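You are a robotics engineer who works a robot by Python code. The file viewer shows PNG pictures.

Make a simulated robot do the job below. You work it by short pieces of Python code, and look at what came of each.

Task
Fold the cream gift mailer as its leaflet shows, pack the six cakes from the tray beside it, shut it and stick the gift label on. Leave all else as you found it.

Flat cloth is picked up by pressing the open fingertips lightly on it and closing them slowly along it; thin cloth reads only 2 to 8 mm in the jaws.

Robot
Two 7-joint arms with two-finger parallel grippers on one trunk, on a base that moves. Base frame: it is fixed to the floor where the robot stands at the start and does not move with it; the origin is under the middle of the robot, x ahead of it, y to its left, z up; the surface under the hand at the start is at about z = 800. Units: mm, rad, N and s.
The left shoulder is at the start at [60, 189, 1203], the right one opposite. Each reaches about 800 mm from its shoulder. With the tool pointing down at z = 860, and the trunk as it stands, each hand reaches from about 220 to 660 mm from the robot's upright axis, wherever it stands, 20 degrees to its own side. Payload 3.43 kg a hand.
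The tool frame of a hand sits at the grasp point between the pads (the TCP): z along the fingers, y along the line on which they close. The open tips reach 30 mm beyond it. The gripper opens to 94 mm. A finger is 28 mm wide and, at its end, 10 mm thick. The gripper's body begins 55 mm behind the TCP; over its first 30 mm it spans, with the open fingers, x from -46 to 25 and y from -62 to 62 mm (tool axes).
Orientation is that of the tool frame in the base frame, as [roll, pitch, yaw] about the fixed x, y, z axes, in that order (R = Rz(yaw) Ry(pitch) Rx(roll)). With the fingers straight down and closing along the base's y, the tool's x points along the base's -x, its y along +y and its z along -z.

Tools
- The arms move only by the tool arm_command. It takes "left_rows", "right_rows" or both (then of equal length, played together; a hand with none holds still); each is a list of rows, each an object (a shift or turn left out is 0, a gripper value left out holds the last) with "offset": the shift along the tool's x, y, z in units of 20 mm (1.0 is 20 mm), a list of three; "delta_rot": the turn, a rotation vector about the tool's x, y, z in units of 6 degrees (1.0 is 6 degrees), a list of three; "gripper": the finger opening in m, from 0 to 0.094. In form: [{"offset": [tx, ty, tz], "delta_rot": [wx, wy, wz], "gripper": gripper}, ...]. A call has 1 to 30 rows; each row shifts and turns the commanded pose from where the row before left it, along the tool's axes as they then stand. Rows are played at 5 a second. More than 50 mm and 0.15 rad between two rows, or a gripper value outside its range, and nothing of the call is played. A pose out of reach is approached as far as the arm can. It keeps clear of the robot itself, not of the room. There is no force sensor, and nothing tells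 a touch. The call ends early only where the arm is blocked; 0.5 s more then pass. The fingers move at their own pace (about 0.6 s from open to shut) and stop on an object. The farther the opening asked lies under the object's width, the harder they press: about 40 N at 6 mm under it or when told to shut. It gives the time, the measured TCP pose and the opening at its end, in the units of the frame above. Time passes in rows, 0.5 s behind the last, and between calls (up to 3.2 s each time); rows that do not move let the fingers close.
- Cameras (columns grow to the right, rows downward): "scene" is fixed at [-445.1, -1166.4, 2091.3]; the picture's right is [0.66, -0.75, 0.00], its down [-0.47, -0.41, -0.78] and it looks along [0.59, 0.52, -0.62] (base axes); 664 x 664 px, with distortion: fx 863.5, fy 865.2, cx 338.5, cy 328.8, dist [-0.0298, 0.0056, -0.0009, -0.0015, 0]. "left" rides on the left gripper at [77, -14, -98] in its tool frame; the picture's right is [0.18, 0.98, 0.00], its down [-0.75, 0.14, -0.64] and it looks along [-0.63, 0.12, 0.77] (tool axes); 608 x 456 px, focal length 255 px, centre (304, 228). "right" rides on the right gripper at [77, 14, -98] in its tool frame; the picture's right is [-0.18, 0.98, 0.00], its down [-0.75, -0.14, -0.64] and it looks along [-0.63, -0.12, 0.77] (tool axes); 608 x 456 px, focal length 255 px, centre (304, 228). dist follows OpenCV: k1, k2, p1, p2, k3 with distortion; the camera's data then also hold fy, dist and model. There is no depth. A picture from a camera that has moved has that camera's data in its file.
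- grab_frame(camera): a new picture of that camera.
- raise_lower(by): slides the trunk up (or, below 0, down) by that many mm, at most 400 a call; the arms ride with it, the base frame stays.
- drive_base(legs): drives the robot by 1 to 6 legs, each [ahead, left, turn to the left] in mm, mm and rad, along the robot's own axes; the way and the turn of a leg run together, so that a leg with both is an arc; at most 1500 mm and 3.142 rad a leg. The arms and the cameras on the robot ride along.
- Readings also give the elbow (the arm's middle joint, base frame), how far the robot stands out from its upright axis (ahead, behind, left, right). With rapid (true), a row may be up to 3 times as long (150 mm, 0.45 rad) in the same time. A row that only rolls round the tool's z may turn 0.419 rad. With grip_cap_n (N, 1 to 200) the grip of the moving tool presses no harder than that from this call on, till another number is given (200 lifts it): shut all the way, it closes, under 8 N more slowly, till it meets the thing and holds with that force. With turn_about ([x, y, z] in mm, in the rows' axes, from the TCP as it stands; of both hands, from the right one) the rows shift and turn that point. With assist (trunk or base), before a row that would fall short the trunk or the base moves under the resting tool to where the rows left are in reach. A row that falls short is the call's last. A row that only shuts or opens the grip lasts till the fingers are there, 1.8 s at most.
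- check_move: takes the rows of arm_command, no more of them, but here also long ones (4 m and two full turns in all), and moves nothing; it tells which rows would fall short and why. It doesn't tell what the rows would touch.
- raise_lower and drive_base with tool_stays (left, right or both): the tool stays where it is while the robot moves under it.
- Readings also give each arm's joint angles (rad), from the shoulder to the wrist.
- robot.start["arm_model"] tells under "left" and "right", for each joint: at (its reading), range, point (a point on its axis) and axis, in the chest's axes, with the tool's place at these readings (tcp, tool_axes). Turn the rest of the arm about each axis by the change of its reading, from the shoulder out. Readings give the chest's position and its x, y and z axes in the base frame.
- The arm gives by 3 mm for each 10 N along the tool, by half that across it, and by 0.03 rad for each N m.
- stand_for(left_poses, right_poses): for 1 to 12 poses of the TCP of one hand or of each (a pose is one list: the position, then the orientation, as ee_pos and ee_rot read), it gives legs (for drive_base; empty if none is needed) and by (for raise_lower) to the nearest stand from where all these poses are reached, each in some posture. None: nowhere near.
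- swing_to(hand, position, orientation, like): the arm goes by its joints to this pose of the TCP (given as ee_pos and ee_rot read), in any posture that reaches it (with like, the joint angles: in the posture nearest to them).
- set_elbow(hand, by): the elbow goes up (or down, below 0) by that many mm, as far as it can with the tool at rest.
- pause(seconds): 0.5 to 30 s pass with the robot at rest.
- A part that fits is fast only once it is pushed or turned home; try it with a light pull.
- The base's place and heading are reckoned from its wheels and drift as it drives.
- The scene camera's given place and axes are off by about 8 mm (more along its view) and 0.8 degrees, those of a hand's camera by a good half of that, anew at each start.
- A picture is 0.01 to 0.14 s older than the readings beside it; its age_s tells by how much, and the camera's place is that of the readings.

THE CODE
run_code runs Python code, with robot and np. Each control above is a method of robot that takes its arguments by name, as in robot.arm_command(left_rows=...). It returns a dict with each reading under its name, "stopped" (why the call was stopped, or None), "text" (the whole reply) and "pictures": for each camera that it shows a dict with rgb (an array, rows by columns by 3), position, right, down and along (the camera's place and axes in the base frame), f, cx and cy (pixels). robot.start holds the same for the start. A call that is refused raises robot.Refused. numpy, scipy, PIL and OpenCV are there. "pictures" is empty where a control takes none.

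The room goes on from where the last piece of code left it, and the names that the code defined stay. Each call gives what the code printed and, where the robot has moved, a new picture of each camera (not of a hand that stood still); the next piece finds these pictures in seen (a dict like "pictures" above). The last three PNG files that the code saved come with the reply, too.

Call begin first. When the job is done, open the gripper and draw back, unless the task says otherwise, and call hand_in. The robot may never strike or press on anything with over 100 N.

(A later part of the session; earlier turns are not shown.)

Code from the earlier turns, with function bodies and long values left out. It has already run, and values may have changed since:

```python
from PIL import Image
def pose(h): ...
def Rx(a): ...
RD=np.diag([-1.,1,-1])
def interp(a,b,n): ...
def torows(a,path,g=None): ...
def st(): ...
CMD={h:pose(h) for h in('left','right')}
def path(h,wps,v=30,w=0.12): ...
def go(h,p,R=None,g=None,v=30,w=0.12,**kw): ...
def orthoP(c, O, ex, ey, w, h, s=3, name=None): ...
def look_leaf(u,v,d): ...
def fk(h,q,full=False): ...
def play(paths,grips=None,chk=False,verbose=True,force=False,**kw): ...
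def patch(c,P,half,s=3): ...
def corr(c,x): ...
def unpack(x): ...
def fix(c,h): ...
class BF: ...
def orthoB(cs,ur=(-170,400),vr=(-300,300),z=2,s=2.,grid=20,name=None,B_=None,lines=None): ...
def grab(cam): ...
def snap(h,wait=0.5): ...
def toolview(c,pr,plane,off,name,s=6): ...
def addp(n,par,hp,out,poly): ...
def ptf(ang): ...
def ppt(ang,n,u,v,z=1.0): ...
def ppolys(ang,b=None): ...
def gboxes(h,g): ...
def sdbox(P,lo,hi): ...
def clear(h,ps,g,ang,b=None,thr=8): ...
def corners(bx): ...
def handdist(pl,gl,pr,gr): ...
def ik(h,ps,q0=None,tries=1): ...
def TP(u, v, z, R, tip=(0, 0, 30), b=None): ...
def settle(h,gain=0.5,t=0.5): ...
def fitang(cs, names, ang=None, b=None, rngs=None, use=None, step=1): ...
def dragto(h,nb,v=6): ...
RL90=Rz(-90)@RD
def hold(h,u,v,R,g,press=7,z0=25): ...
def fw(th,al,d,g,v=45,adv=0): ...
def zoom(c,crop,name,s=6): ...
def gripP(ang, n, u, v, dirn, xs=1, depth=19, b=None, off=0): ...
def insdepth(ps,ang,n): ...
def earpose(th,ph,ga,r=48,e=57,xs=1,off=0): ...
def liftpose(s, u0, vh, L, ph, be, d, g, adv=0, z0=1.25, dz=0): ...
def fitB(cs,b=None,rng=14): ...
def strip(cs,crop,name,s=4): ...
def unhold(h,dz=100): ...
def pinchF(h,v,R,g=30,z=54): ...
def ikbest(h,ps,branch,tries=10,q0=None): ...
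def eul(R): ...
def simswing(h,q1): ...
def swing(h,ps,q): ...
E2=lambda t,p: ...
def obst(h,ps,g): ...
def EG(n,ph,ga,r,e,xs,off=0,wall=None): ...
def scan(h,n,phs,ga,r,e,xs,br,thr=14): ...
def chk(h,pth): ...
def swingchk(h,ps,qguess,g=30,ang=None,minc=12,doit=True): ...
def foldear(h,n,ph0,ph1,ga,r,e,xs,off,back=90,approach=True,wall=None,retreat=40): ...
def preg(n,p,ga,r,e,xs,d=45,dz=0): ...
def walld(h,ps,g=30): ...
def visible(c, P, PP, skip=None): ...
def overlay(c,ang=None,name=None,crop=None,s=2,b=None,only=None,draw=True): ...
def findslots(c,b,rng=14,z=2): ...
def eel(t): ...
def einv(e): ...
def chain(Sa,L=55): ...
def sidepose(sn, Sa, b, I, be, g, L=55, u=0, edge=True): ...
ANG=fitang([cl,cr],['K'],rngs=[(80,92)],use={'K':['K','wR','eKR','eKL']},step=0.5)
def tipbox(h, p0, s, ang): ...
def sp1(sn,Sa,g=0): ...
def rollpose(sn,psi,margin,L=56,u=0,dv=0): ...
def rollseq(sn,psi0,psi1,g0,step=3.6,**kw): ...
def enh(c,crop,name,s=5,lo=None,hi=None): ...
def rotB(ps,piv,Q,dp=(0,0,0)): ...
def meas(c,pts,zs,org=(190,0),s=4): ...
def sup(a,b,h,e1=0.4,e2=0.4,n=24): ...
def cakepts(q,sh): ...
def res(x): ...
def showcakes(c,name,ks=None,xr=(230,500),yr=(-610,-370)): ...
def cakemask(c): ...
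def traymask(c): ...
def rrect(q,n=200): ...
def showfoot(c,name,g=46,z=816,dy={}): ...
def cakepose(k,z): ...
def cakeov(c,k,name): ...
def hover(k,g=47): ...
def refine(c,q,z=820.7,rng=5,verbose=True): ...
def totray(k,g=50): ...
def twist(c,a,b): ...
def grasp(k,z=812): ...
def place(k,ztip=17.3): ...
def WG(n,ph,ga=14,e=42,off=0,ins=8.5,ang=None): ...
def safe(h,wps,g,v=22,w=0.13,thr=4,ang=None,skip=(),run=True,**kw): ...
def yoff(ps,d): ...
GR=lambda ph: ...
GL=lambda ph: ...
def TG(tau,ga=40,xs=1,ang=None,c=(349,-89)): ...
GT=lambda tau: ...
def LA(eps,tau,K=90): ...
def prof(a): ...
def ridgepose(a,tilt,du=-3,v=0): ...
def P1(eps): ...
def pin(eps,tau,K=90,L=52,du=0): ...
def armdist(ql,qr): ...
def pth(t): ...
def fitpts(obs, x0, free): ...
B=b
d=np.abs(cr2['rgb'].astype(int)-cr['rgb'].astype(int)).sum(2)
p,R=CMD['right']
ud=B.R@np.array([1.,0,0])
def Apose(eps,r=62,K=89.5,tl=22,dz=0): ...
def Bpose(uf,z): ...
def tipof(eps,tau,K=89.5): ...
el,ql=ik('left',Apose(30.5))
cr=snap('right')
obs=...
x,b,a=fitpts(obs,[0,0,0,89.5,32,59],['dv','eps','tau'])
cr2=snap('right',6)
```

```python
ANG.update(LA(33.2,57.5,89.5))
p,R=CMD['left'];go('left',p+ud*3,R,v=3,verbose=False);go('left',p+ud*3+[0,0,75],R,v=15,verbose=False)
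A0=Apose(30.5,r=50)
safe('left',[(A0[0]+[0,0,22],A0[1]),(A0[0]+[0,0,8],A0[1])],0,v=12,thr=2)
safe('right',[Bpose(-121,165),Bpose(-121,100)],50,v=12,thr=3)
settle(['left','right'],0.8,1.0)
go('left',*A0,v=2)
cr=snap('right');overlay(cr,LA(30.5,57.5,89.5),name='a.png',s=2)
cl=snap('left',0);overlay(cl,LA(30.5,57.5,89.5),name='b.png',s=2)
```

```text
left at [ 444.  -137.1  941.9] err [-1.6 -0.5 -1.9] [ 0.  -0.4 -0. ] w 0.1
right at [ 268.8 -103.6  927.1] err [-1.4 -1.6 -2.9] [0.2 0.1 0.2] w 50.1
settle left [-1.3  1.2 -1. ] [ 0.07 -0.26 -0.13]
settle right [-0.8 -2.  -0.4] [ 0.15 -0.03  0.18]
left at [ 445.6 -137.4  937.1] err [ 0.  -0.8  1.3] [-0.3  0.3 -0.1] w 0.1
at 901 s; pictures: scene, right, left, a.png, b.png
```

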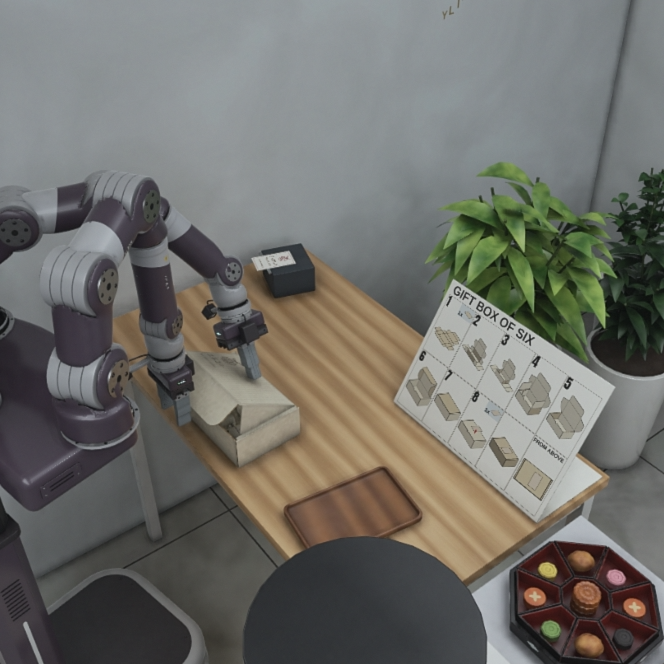

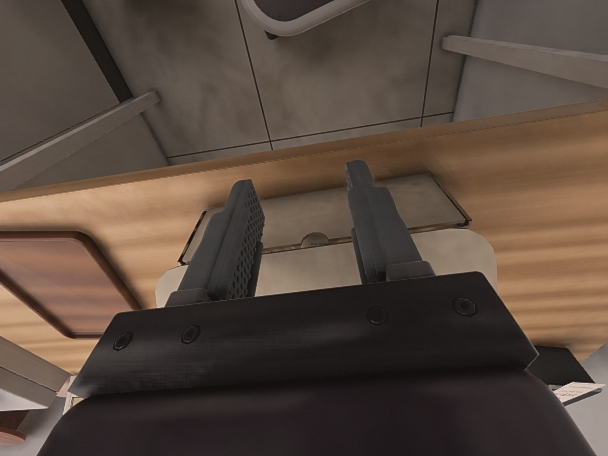

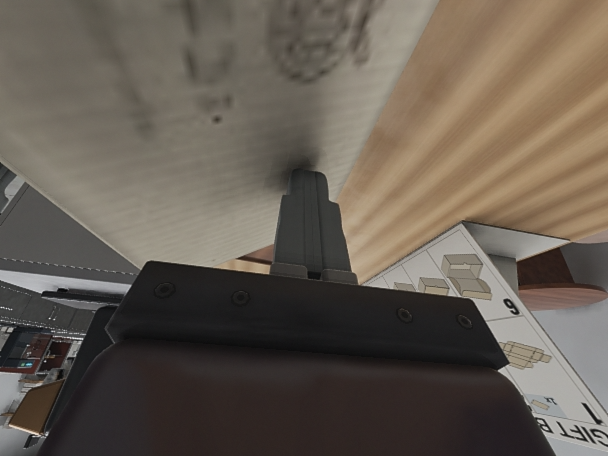

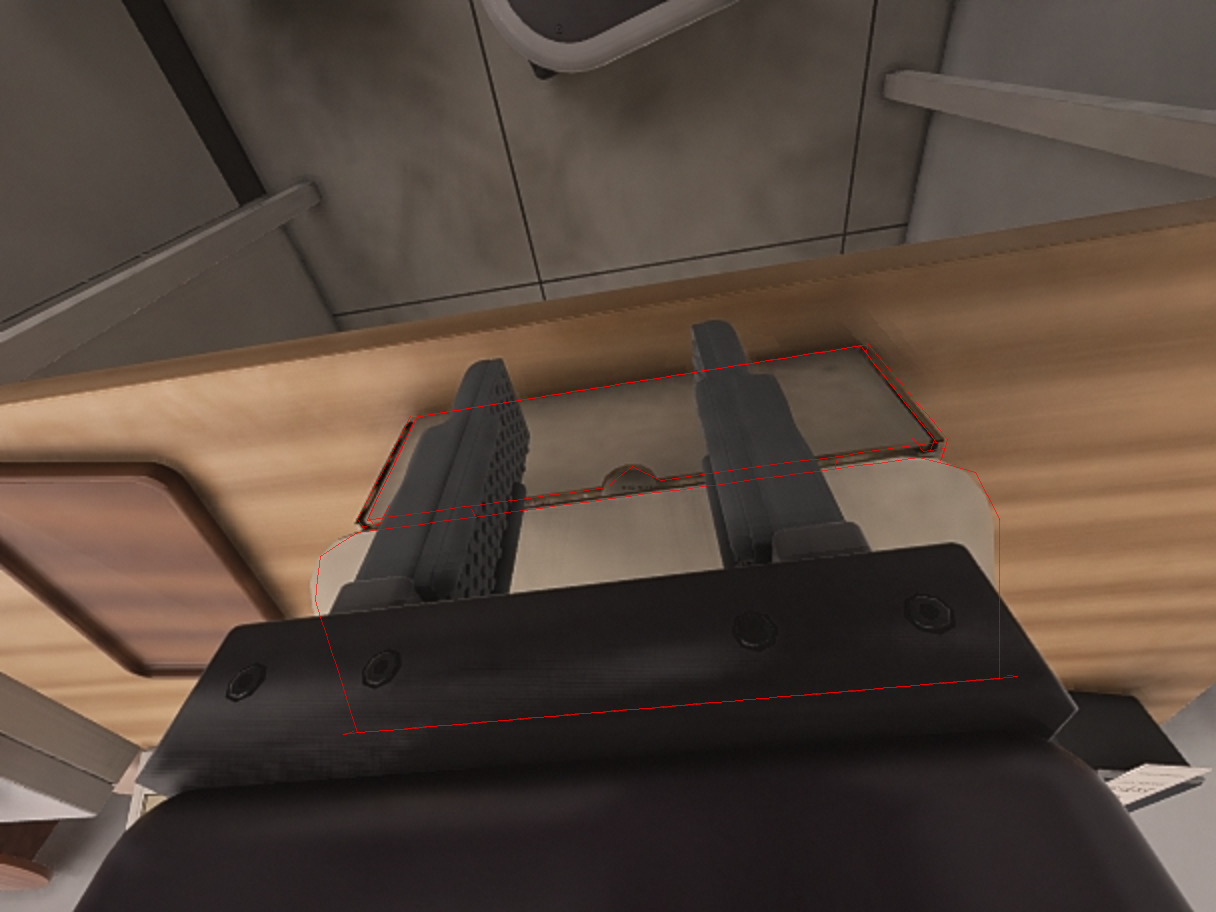

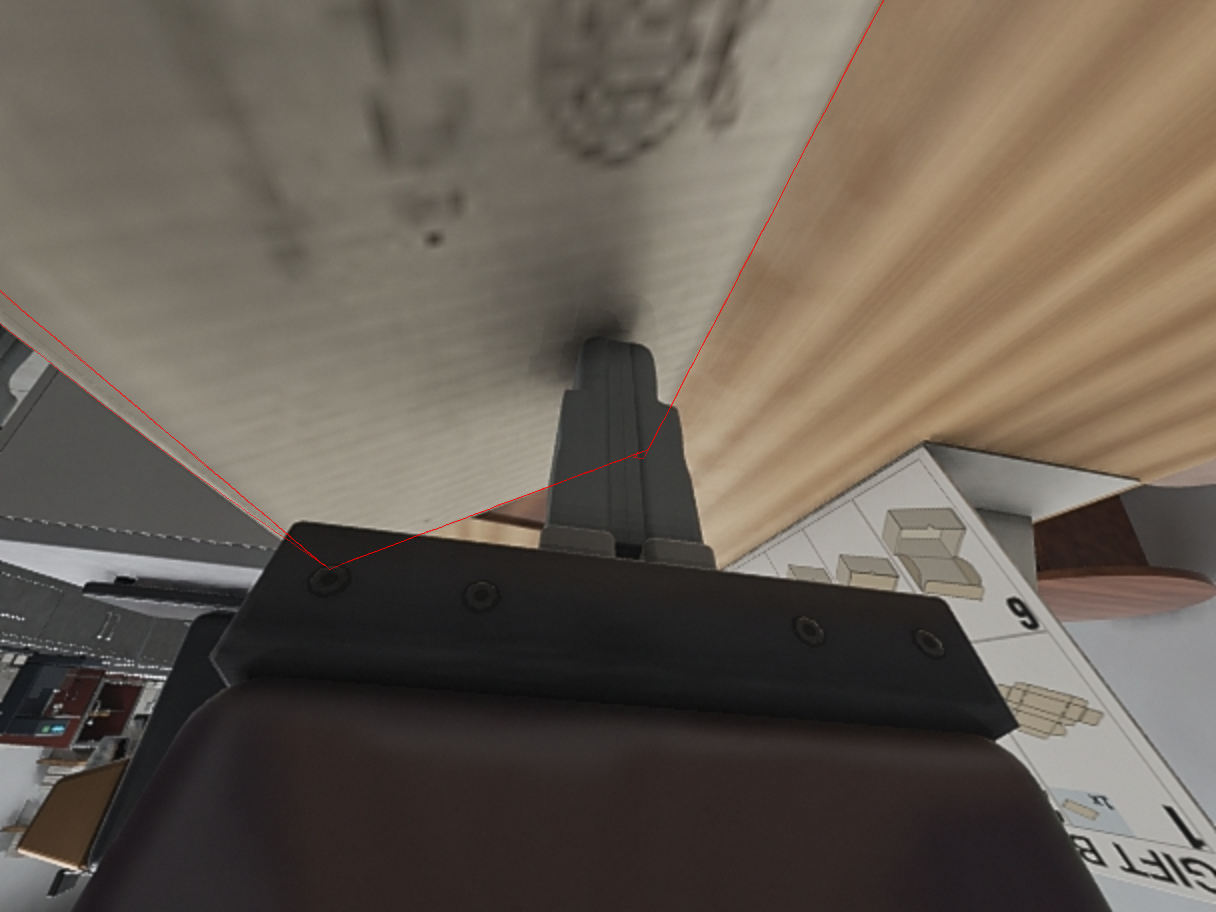

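```python
W=[(-116,100),(-113,100),(-111.5,98),(-110,95.5),(-108,92.5),(-106,89.5),(-104,87),(-101.5,85),(-99,83.5),(-96,82),(-93,81),(-90,80),(-88,79.5)]
play({'right':[Bpose(*w) for w in W]})
a_=LA(30.5,88,89.5)
cr=snap('right');overlay(cr,a_,name='a.png',s=2)
cl=snap('left',0);overlay(cl,a_,name='b.png',s=2);st()
cs=snap('scene',0);zoom(cs,(140,300,340,490),'c.png',4)
```

```text
right at [ 302.9 -104.7  910. ] err [0.2 3.1 0.5] [-0.4  0.1 -0. ] w 50.1
left [446.4, -137.0, 936.4] [3.139, 0.389, 1.392] 0.1 [-0.557, 0.796, 0.504, 1.175, 0.653, 0.618, -1.723]
right [303.0, -104.7, 910.0] [-3.135, 0.0, 2.963] 50.1 [-0.337, 0.284, 0.866, 1.925, -0.077, 0.066, 0.593]
t 904.0 base [1.5, -1.6, -0.006] chest [1.5, -0.8, 1197.3]
at 904 s; pictures: scene, right, a.png, b.png, c.png
```

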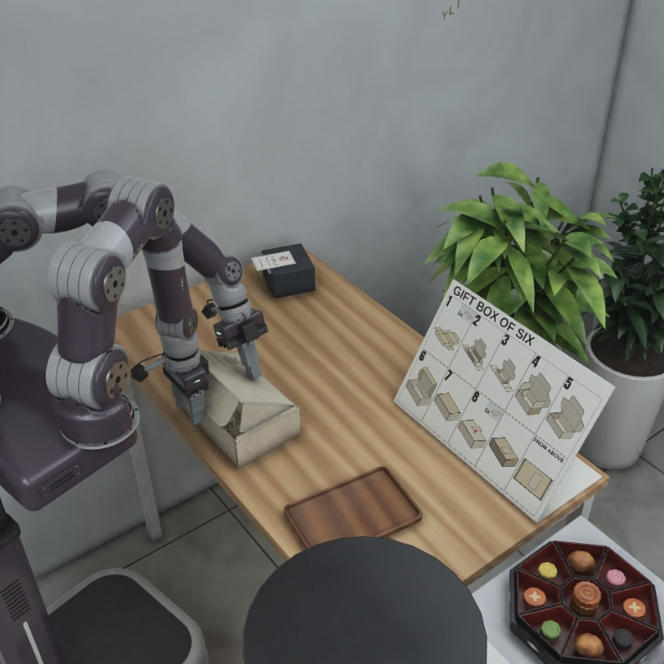

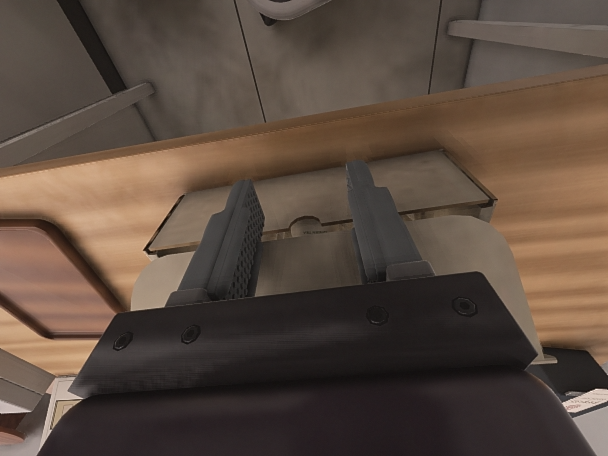

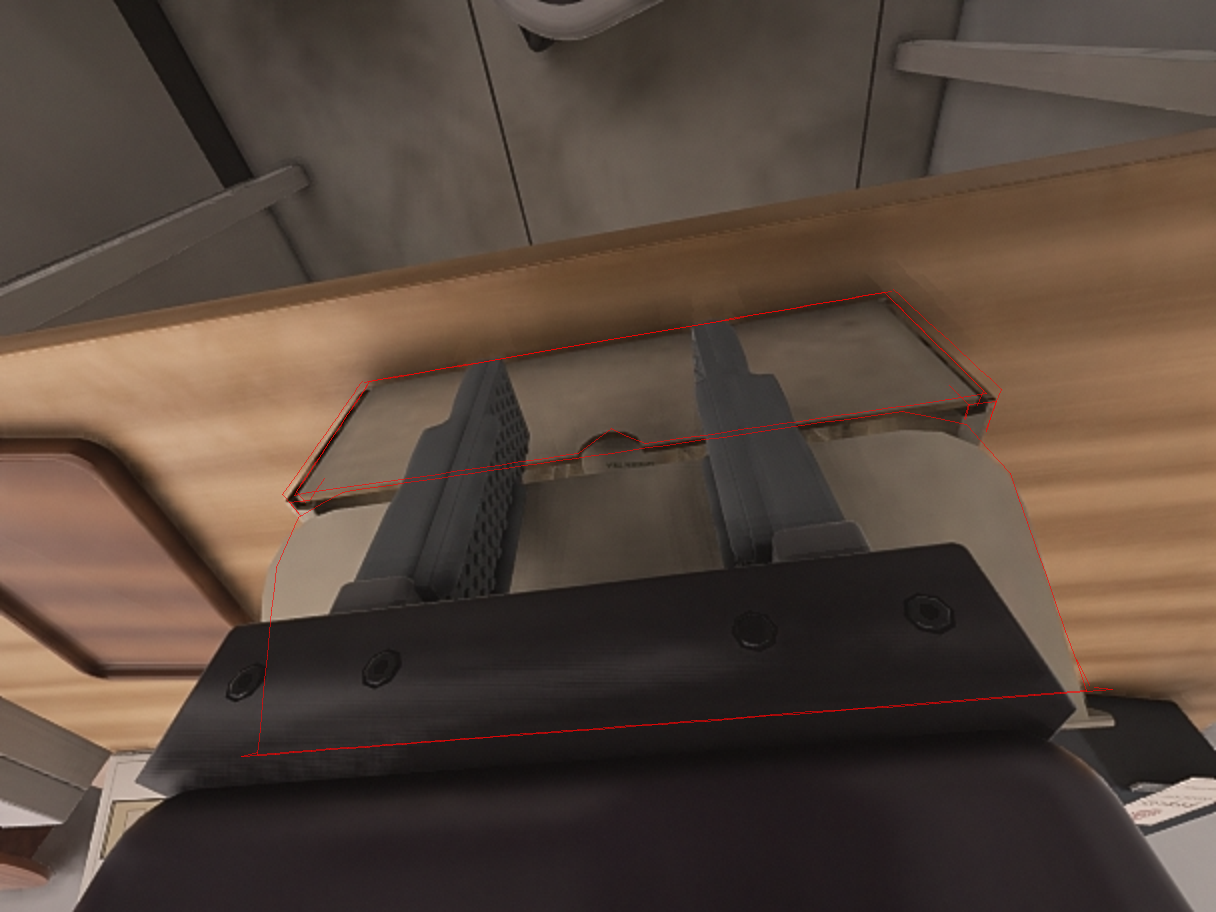

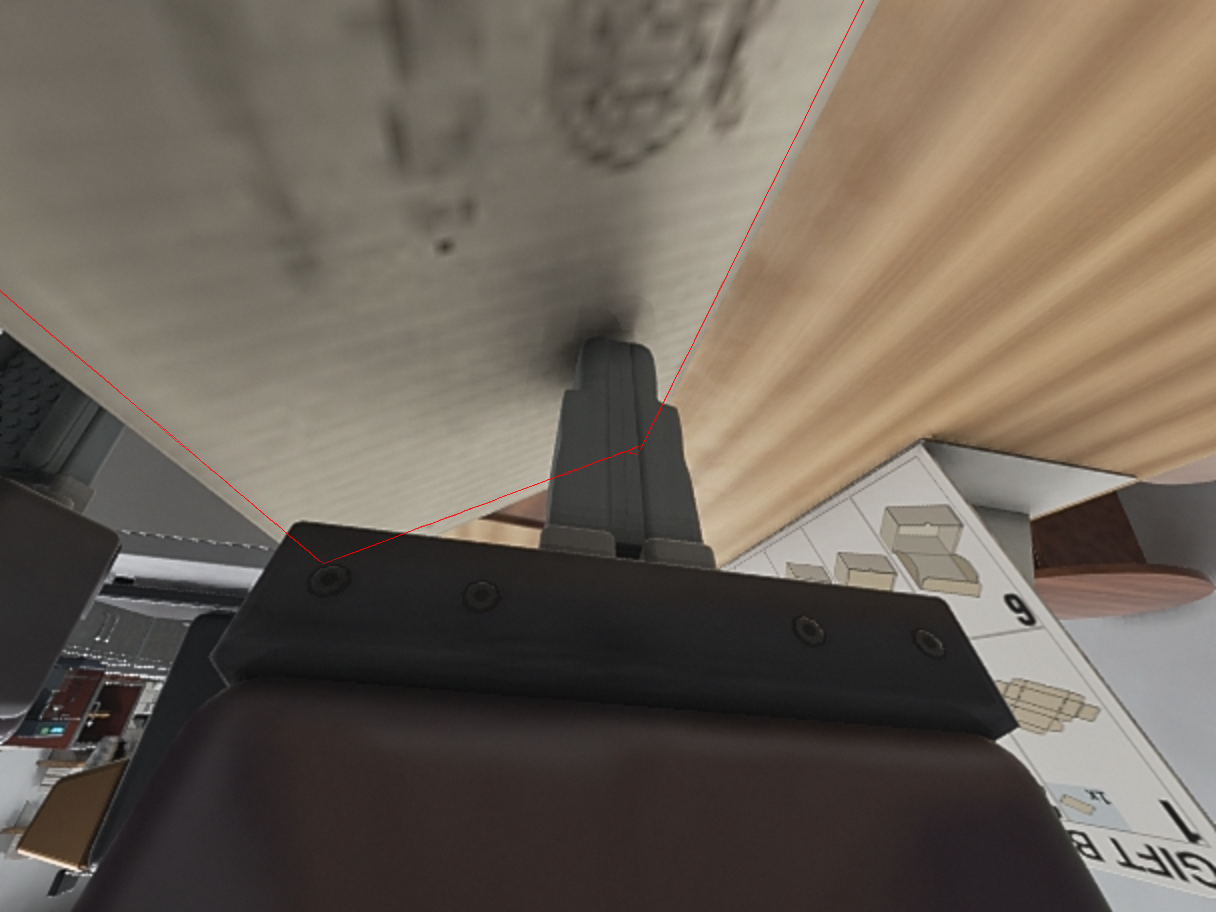

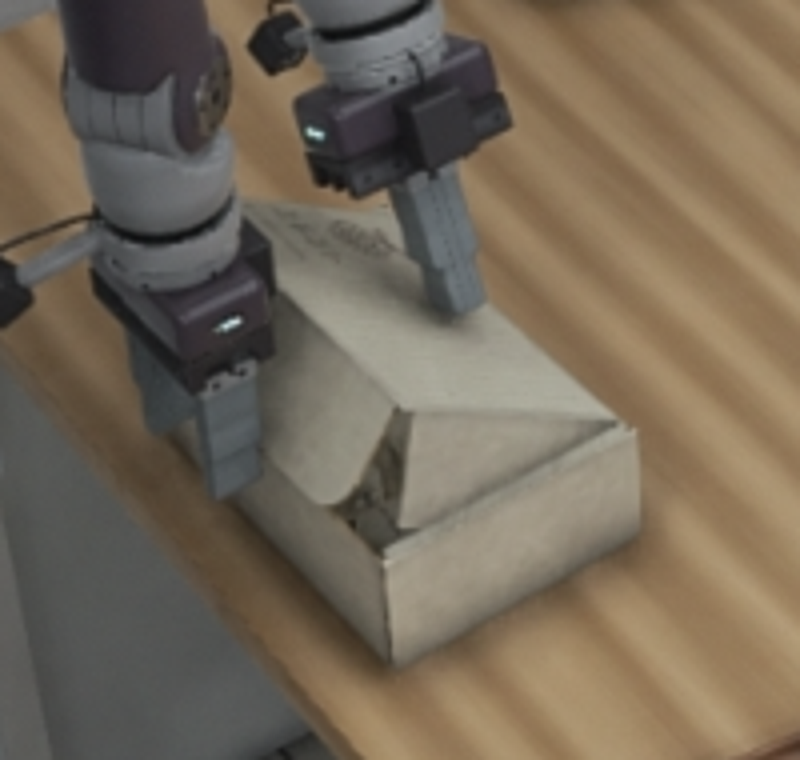

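```python
obs=[(cr,(1113,722),'lid',297,105,0),(cr,(560,477),'tuck',366,(-20,0),0),(cr,(900,432),'tuck',366,(60,80),0),(cr,(340,512),'tuck',366,(-80,-70),0),
     (cr,(420,376),'bot',-76,(-100,-80),0),(cr,(820,308),'bot',-76,(70,90),0),(cr,(995,399),'SL',-76.5,190.5,0),(cr,(287,500),'SR',-76.5,-190.5,0),
     (cl,(878,2),'K',150.5,(70,100),0),(cl,(700,352),'K',150.5,(0,20),0),(cl,(2,330),'lid',297,(40,70),0),(cl,(275,545),'lid',297,(-80,-60),0)]
x,b,a=fitpts(obs,[1,0,0,89.5,33,86],['du','dv','dyaw','K','eps','tau'])
overlay(cr,a,name='a.png',s=2,b=b)
print('face',np.round(b.l(pose('right')[0]+pose('right')[1]@[-14,-1.3,30]),1),'tip',np.round(ppt(a,'tuck',366,0,0.),1))
s_=-1 if (Rx(-22)@RL90@[0,1,0])[0]>0 else 1
Pn=b.l(pose('left')[0]+pose('left')[1]@[14,s_*10,30]);R_,t_=ptf(a)['lid'];print('A on lid',np.round(R_.T@(Pn-t_),1))
```

```text
[ 3.3 -1.6 -0.  91.5 32.8 88.1] res [ 1.3  2.8 -1.1  0.1  1.  -0.7 -0.5  0.3  0.  -2.6  0.9  2.6  3.  -3.1 -3.2]
face [-91.5   4.5  80. ] tip [-90.    0.   99.7]
A on lid [200.5   1.3   1.3]
at 904 s; pictures: a.png
```

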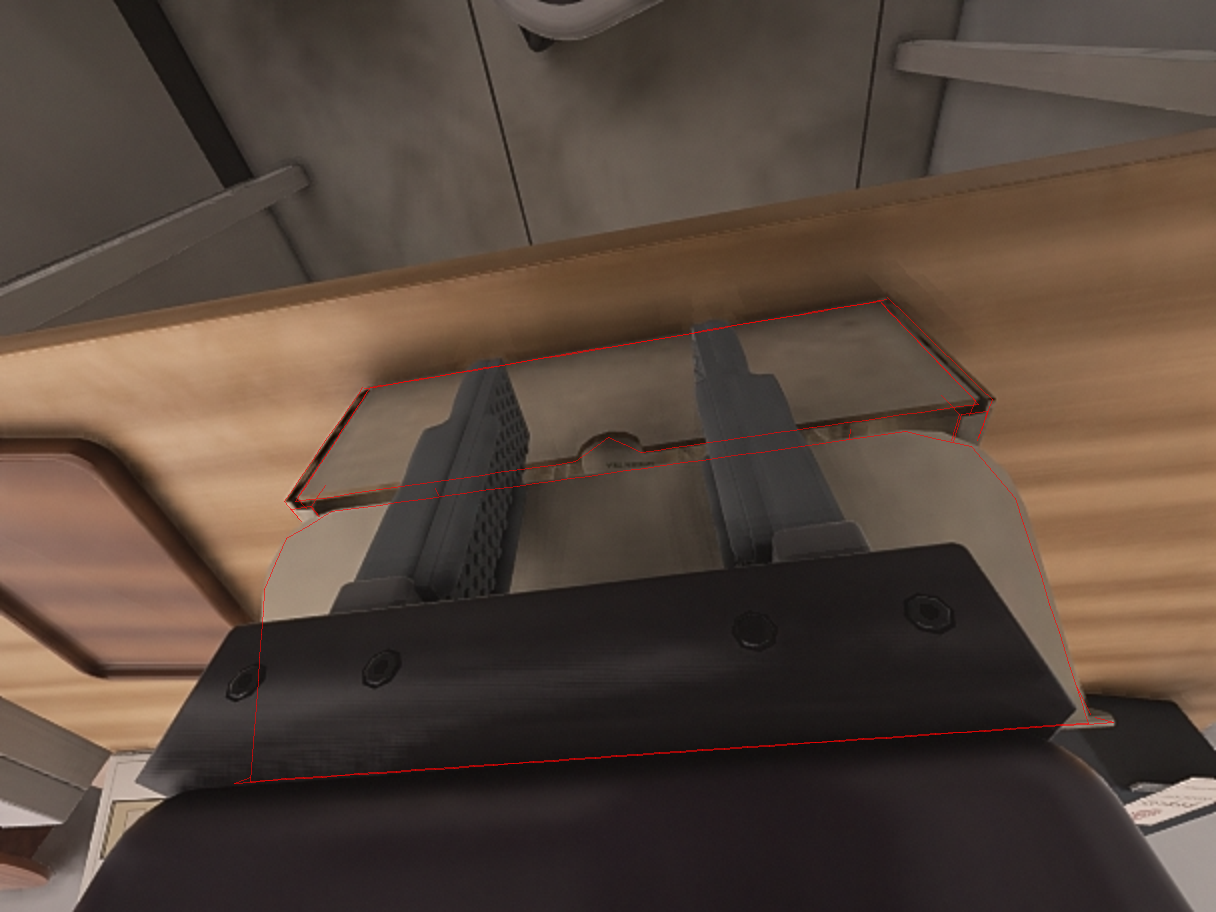

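```python
B=b;settle('right',0.6)
W=[(u_,79.5) for u_ in np.linspace(-90,-73,10)]
play({'right':[Bpose(*w) for w in W]})
a_=LA(32.5,103,91)
cr=snap('right');overlay(cr,a_,name='a.png',s=2)
cl=snap('left',0);overlay(cl,a_,name='b.png',s=2);st()
print('face',np.round(B.l(pose('right')[0]+pose('right')[1]@[-14,-1.3,30]),1))
cs=snap('scene',0);zoom(cs,(140,300,340,490),'c.png',4)
```

```text
settle right [0.3 3.1 0.5] [-0.37  0.07 -0.05]
right at [ 319.5 -112.2  909.5] err [-0.9  0.4 -0. ] [-0.4  0.2 -0. ] w 50.1
left [447.3, -136.8, 937.2] [3.138, 0.389, 1.392] 0.1 [-0.557, 0.787, 0.501, 1.18, 0.648, 0.623, -1.716]
right [319.6, -112.2, 909.6] [-3.135, -0.002, 2.963] 50.1 [-0.293, 0.309, 0.841, 1.888, -0.045, 0.106, 0.518]
t 907.3 base [1.5, -1.6, -0.006] chest [1.3, -0.3, 1195.1]
face [-73.9   0.1  79.6]
at 907 s; pictures: scene, right, a.png, b.png, c.png
```

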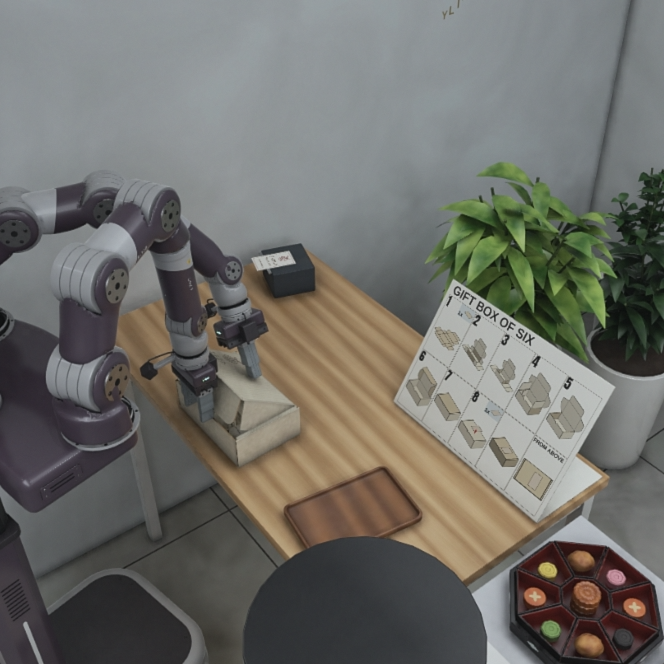

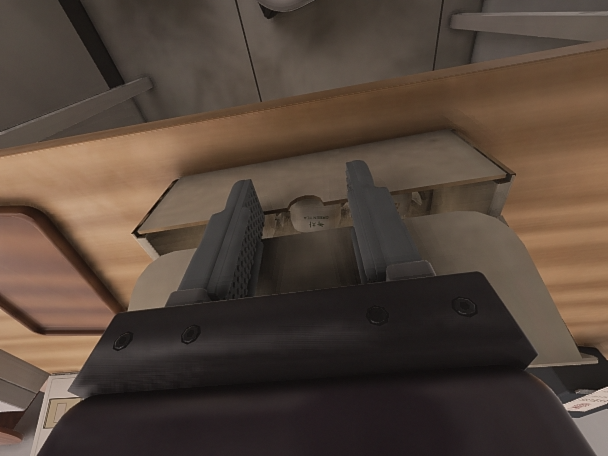

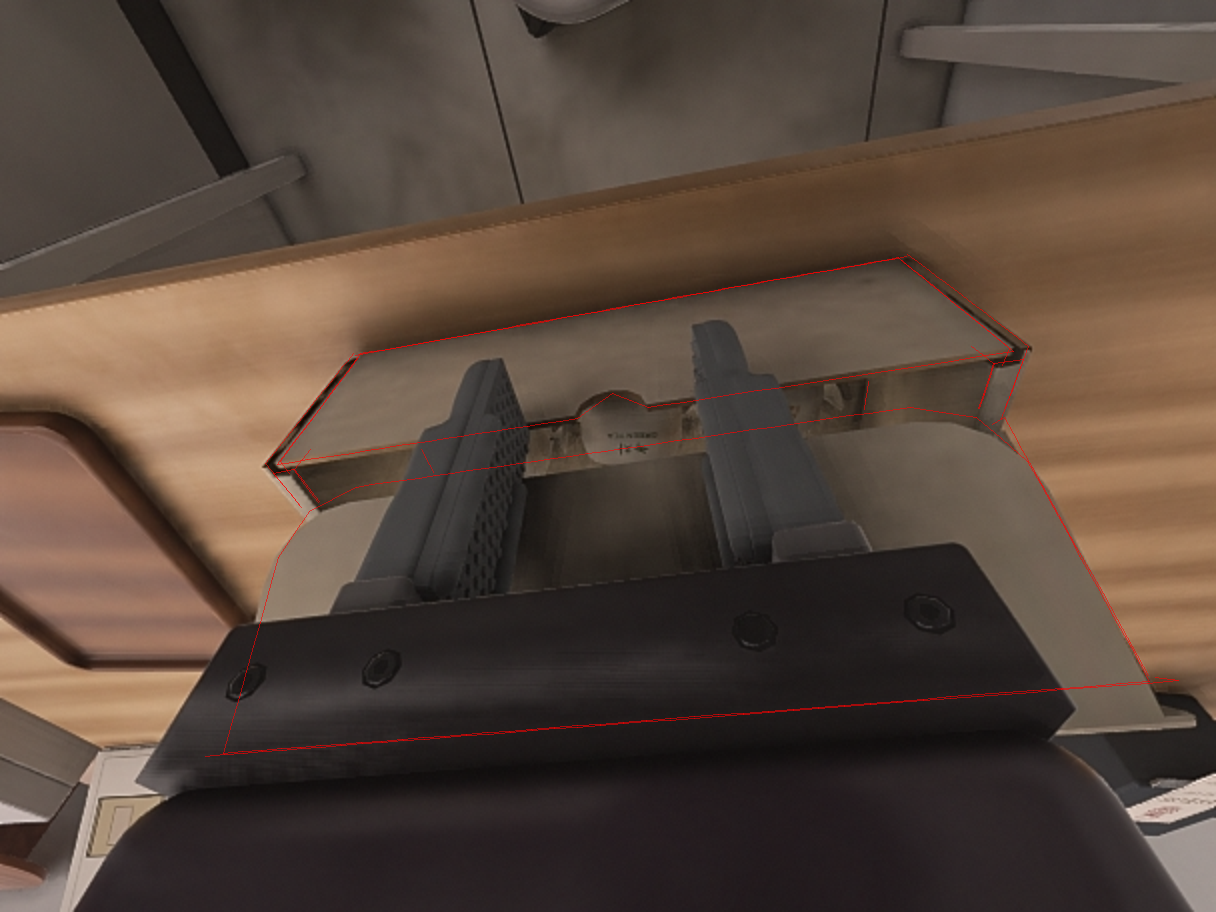

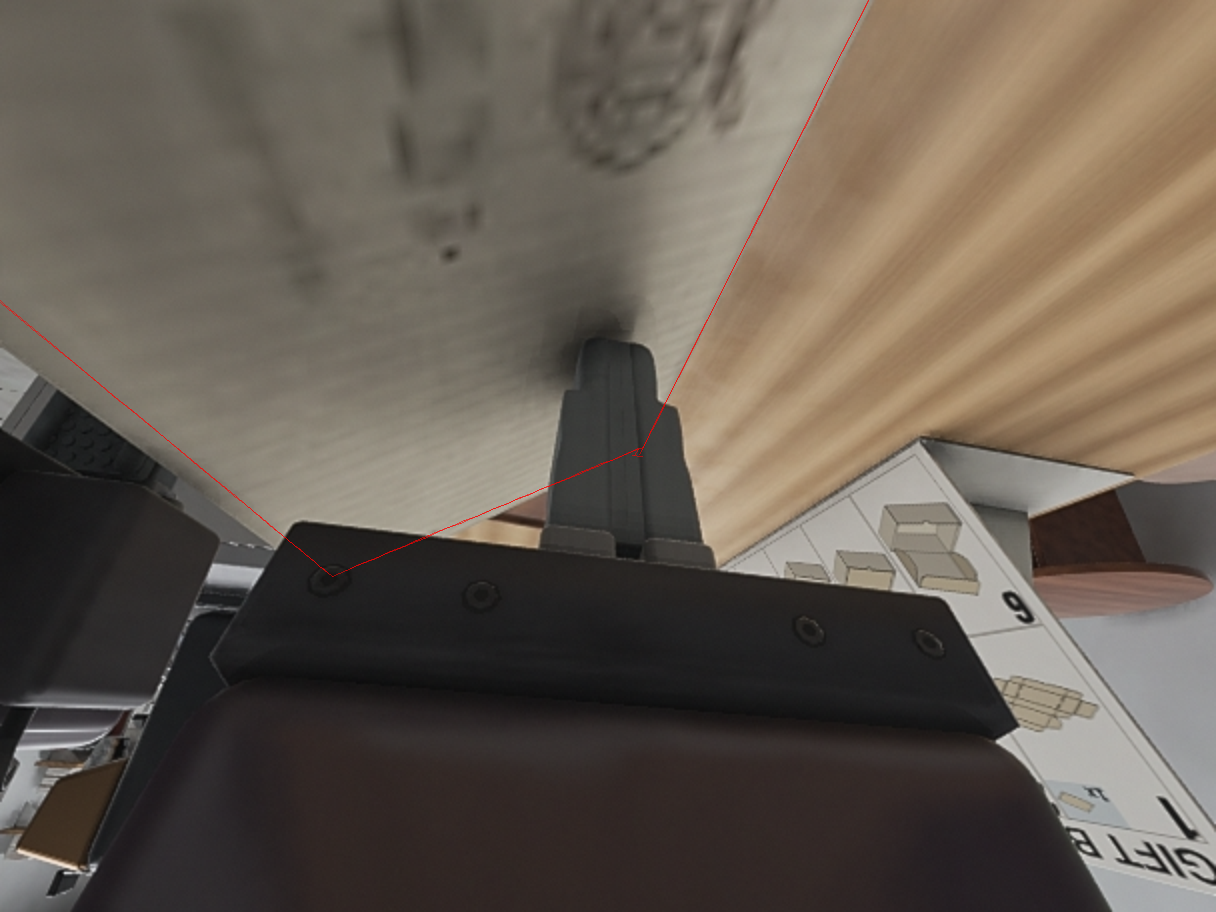

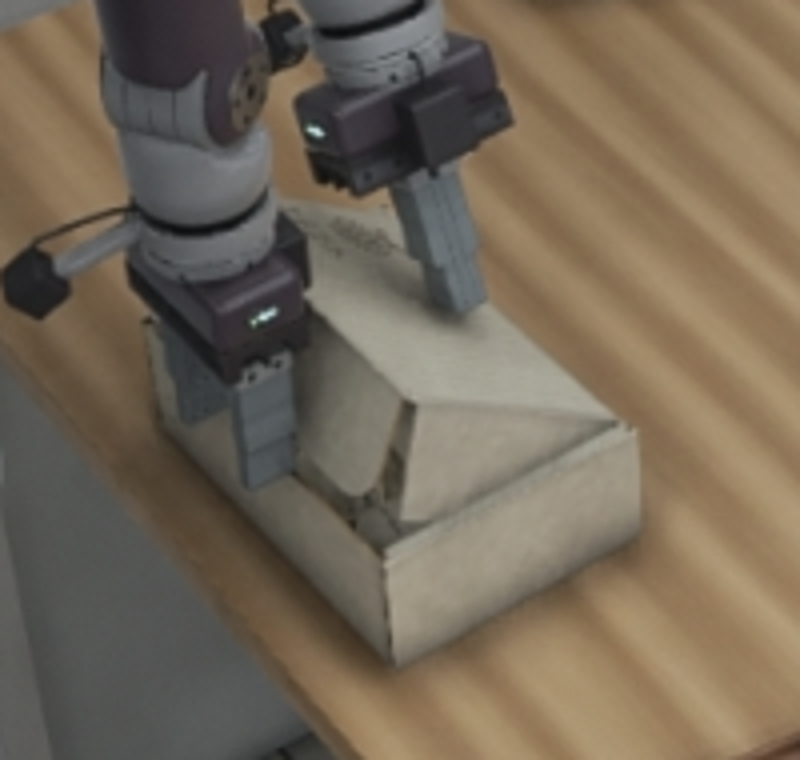

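```python
go('right',*Bpose(-71.8,79.5),v=1.5)
def Adown(e0,e1,r=50,step=1.0):
    p,R=CMD['left'];P=[]
    for e in np.linspace(e0,e1,int(abs(e0-e1)/step)+1)[1:]:
        d=np.array([-r*(np.cos(np.radians(e))-np.cos(np.radians(e0))),0,r*(np.sin(np.radians(e))-np.sin(np.radians(e0)))])
        P.append((p+B.R@d,R))
    play({'left':P})
Adown(35,30,step=0.7)
a_=LA(30,104,91)
cr=snap('right');overlay(cr,a_,name='a.png',s=2)
print('face',np.round(B.l(pose('right')[0]+pose('right')[1]@[-14,-1.3,30]),1))
cs=snap('scene',0);zoom(cs,(140,300,340,490),'c.png',4)
```

```text
right at [ 321.1 -112.2  908. ] err [-0.5  0.6 -1.5] [-0.4  0.2 -0. ] w 50.1
left at [ 445.  -135.6  935.2] err [1.7 0.6 3.1] [-0.3  0.  -0. ] w 0.1
face [-72.4   0.8  78.5]
at 910 s; pictures: scene, left, a.png, c.png
```

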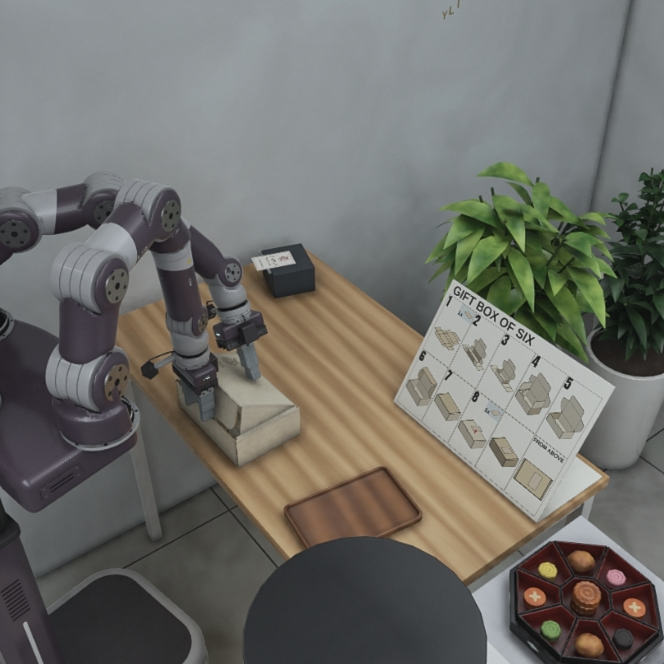

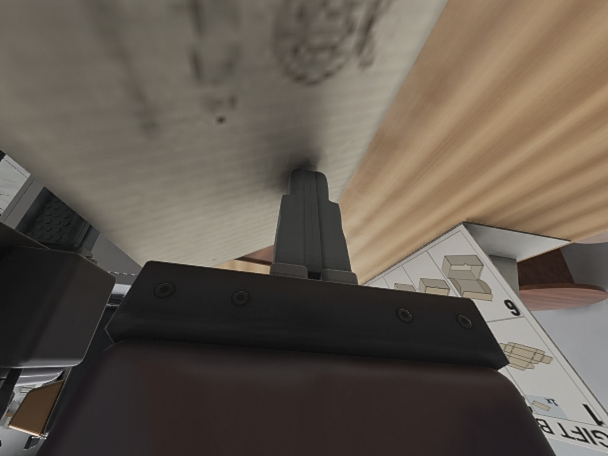

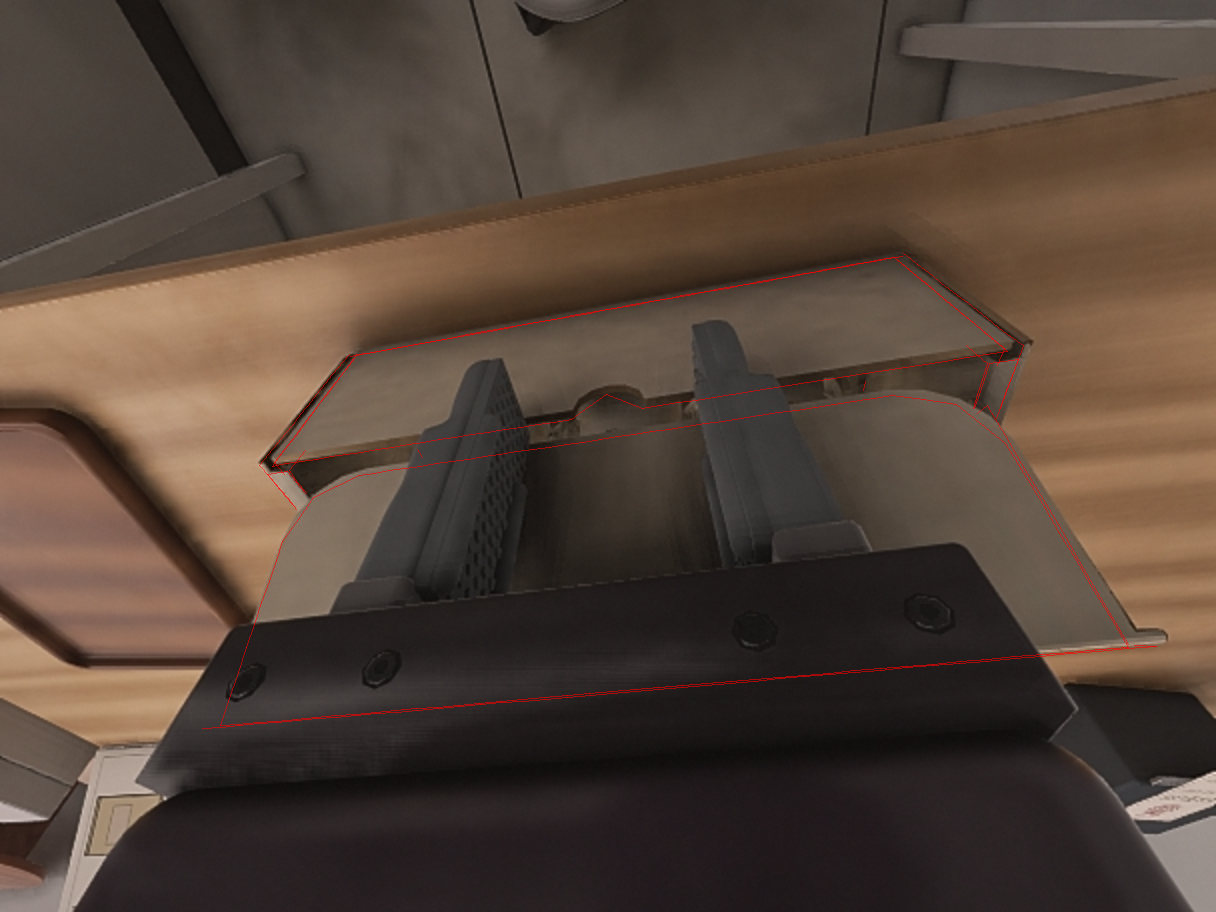

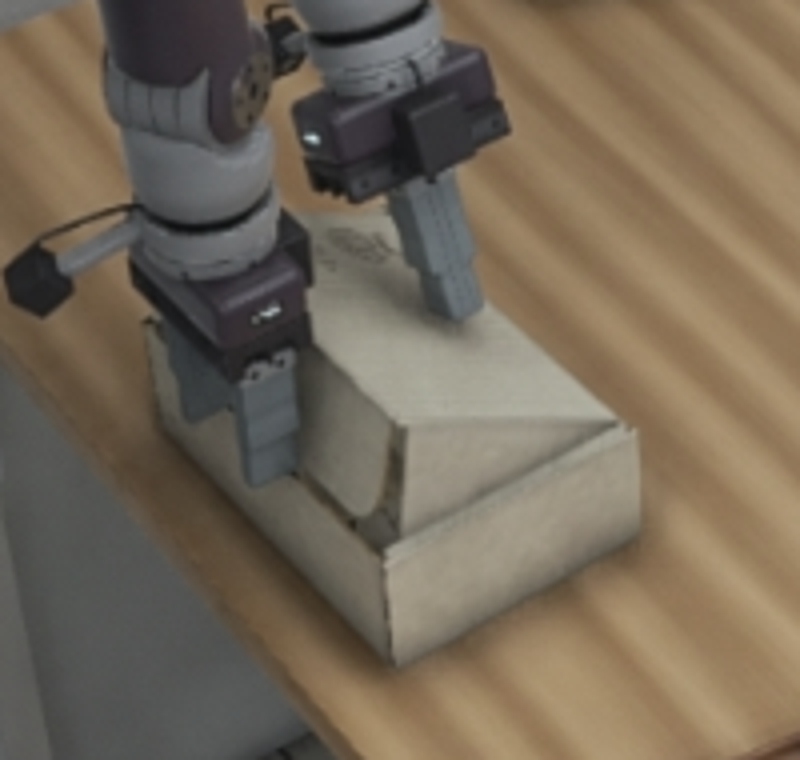

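```python
Adown(30,24,step=0.6)
a_=LA(24,101,91)
cr=snap('right');overlay(cr,a_,name='a.png',s=2)
print('face',np.round(B.l(pose('right')[0]+pose('right')[1]@[-14,-1.3,30]),1))
cs=snap('scene',0);zoom(cs,(140,300,340,490),'c.png',4)
```

```text
left at [ 442.7 -136.5  927.9] err [ 1.8 -0.7  0.5] [-0.2  0.1 -0. ] w 0.1
face [-71.8   0.1  79. ]
at 913 s; pictures: scene, left, a.png, c.png
```

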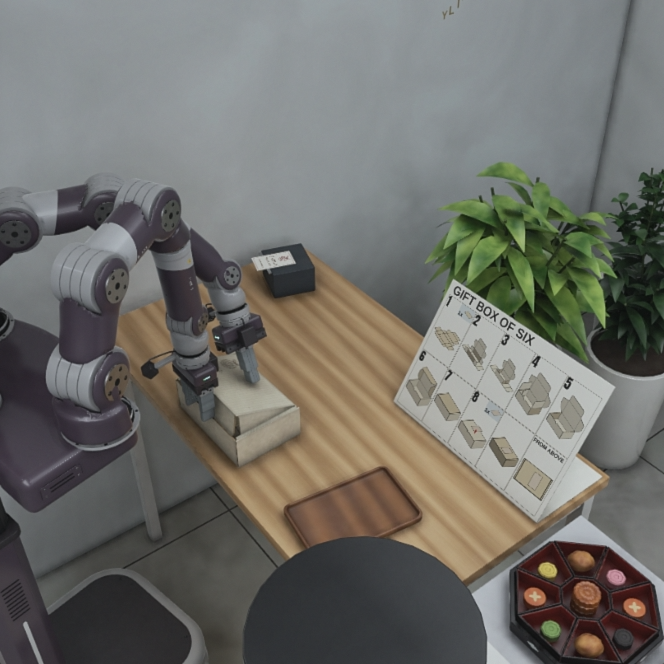

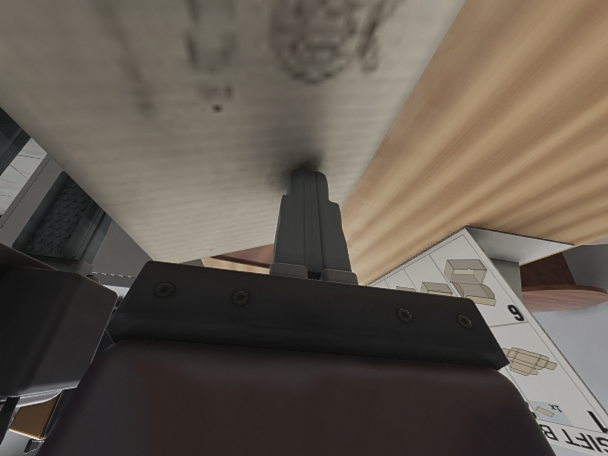

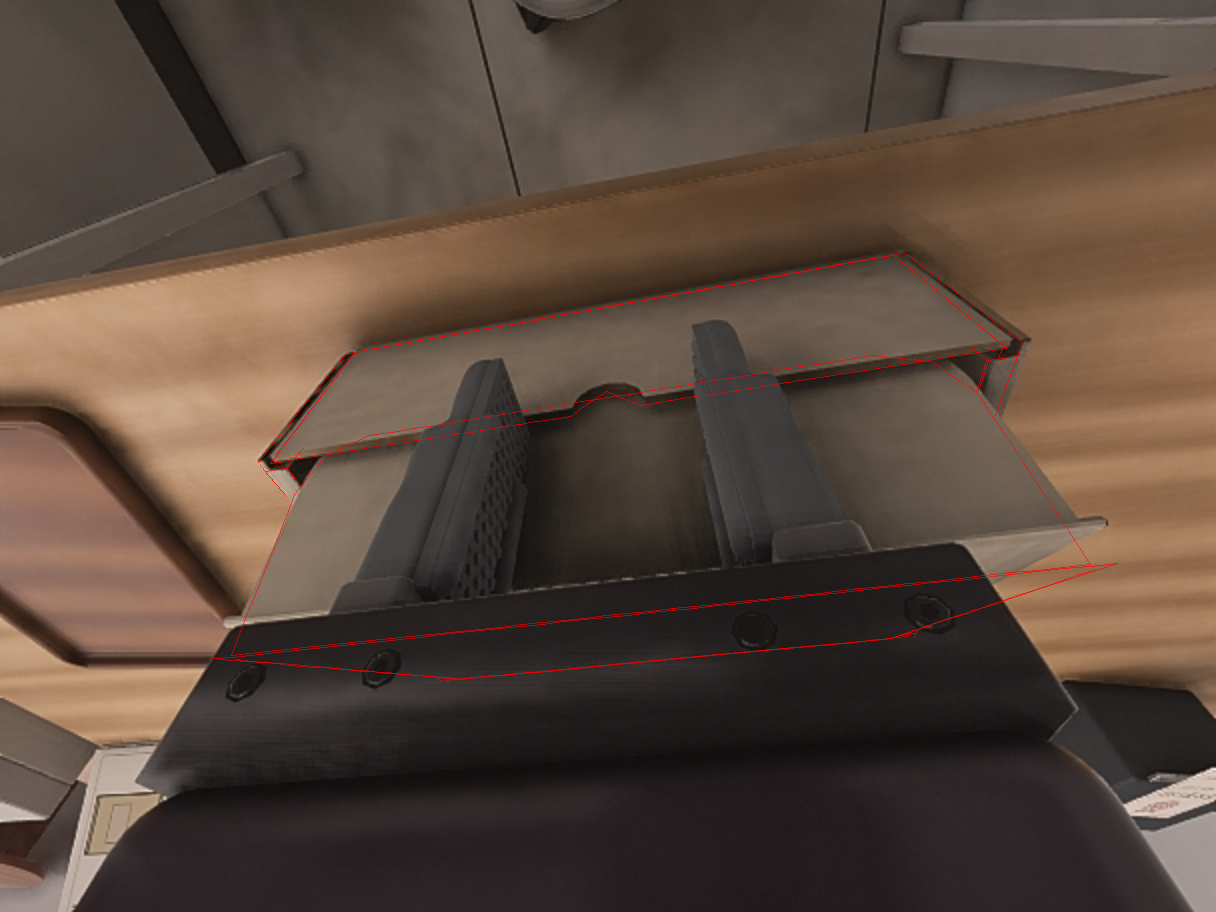

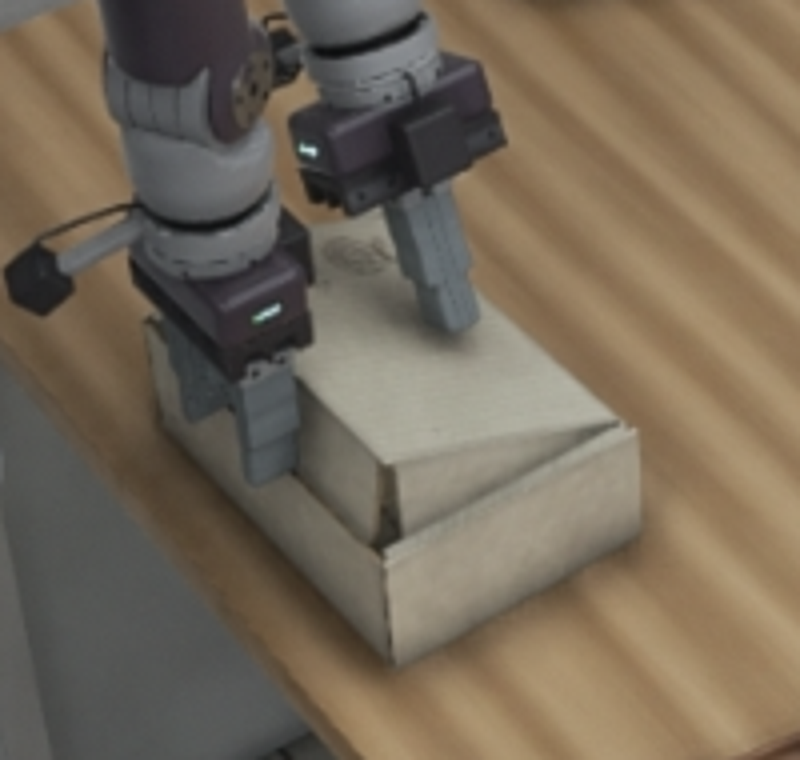

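```python
play({'right':path('right',[Bpose(-80,81),Bpose(-100,100),Bpose(-100,130)],v=6)},verbose=False)
cr=snap('right',0.5);overlay(cr,LA(20,100,91),name='b.png',s=2)
Adown(20,6,step=1)
cr=snap('right');overlay(cr,LA(6,95,91),name='a.png',s=2)
cs=snap('scene',0);zoom(cs,(140,300,340,490),'c.png',4)
```

```text
left at [ 438.7 -135.8  917.5] err [ 0.5 -0.5  2. ] [-0.3  0.1 -0. ] w 0.1
at 920 s; pictures: scene, right, left, b.png, a.png, c.png
```

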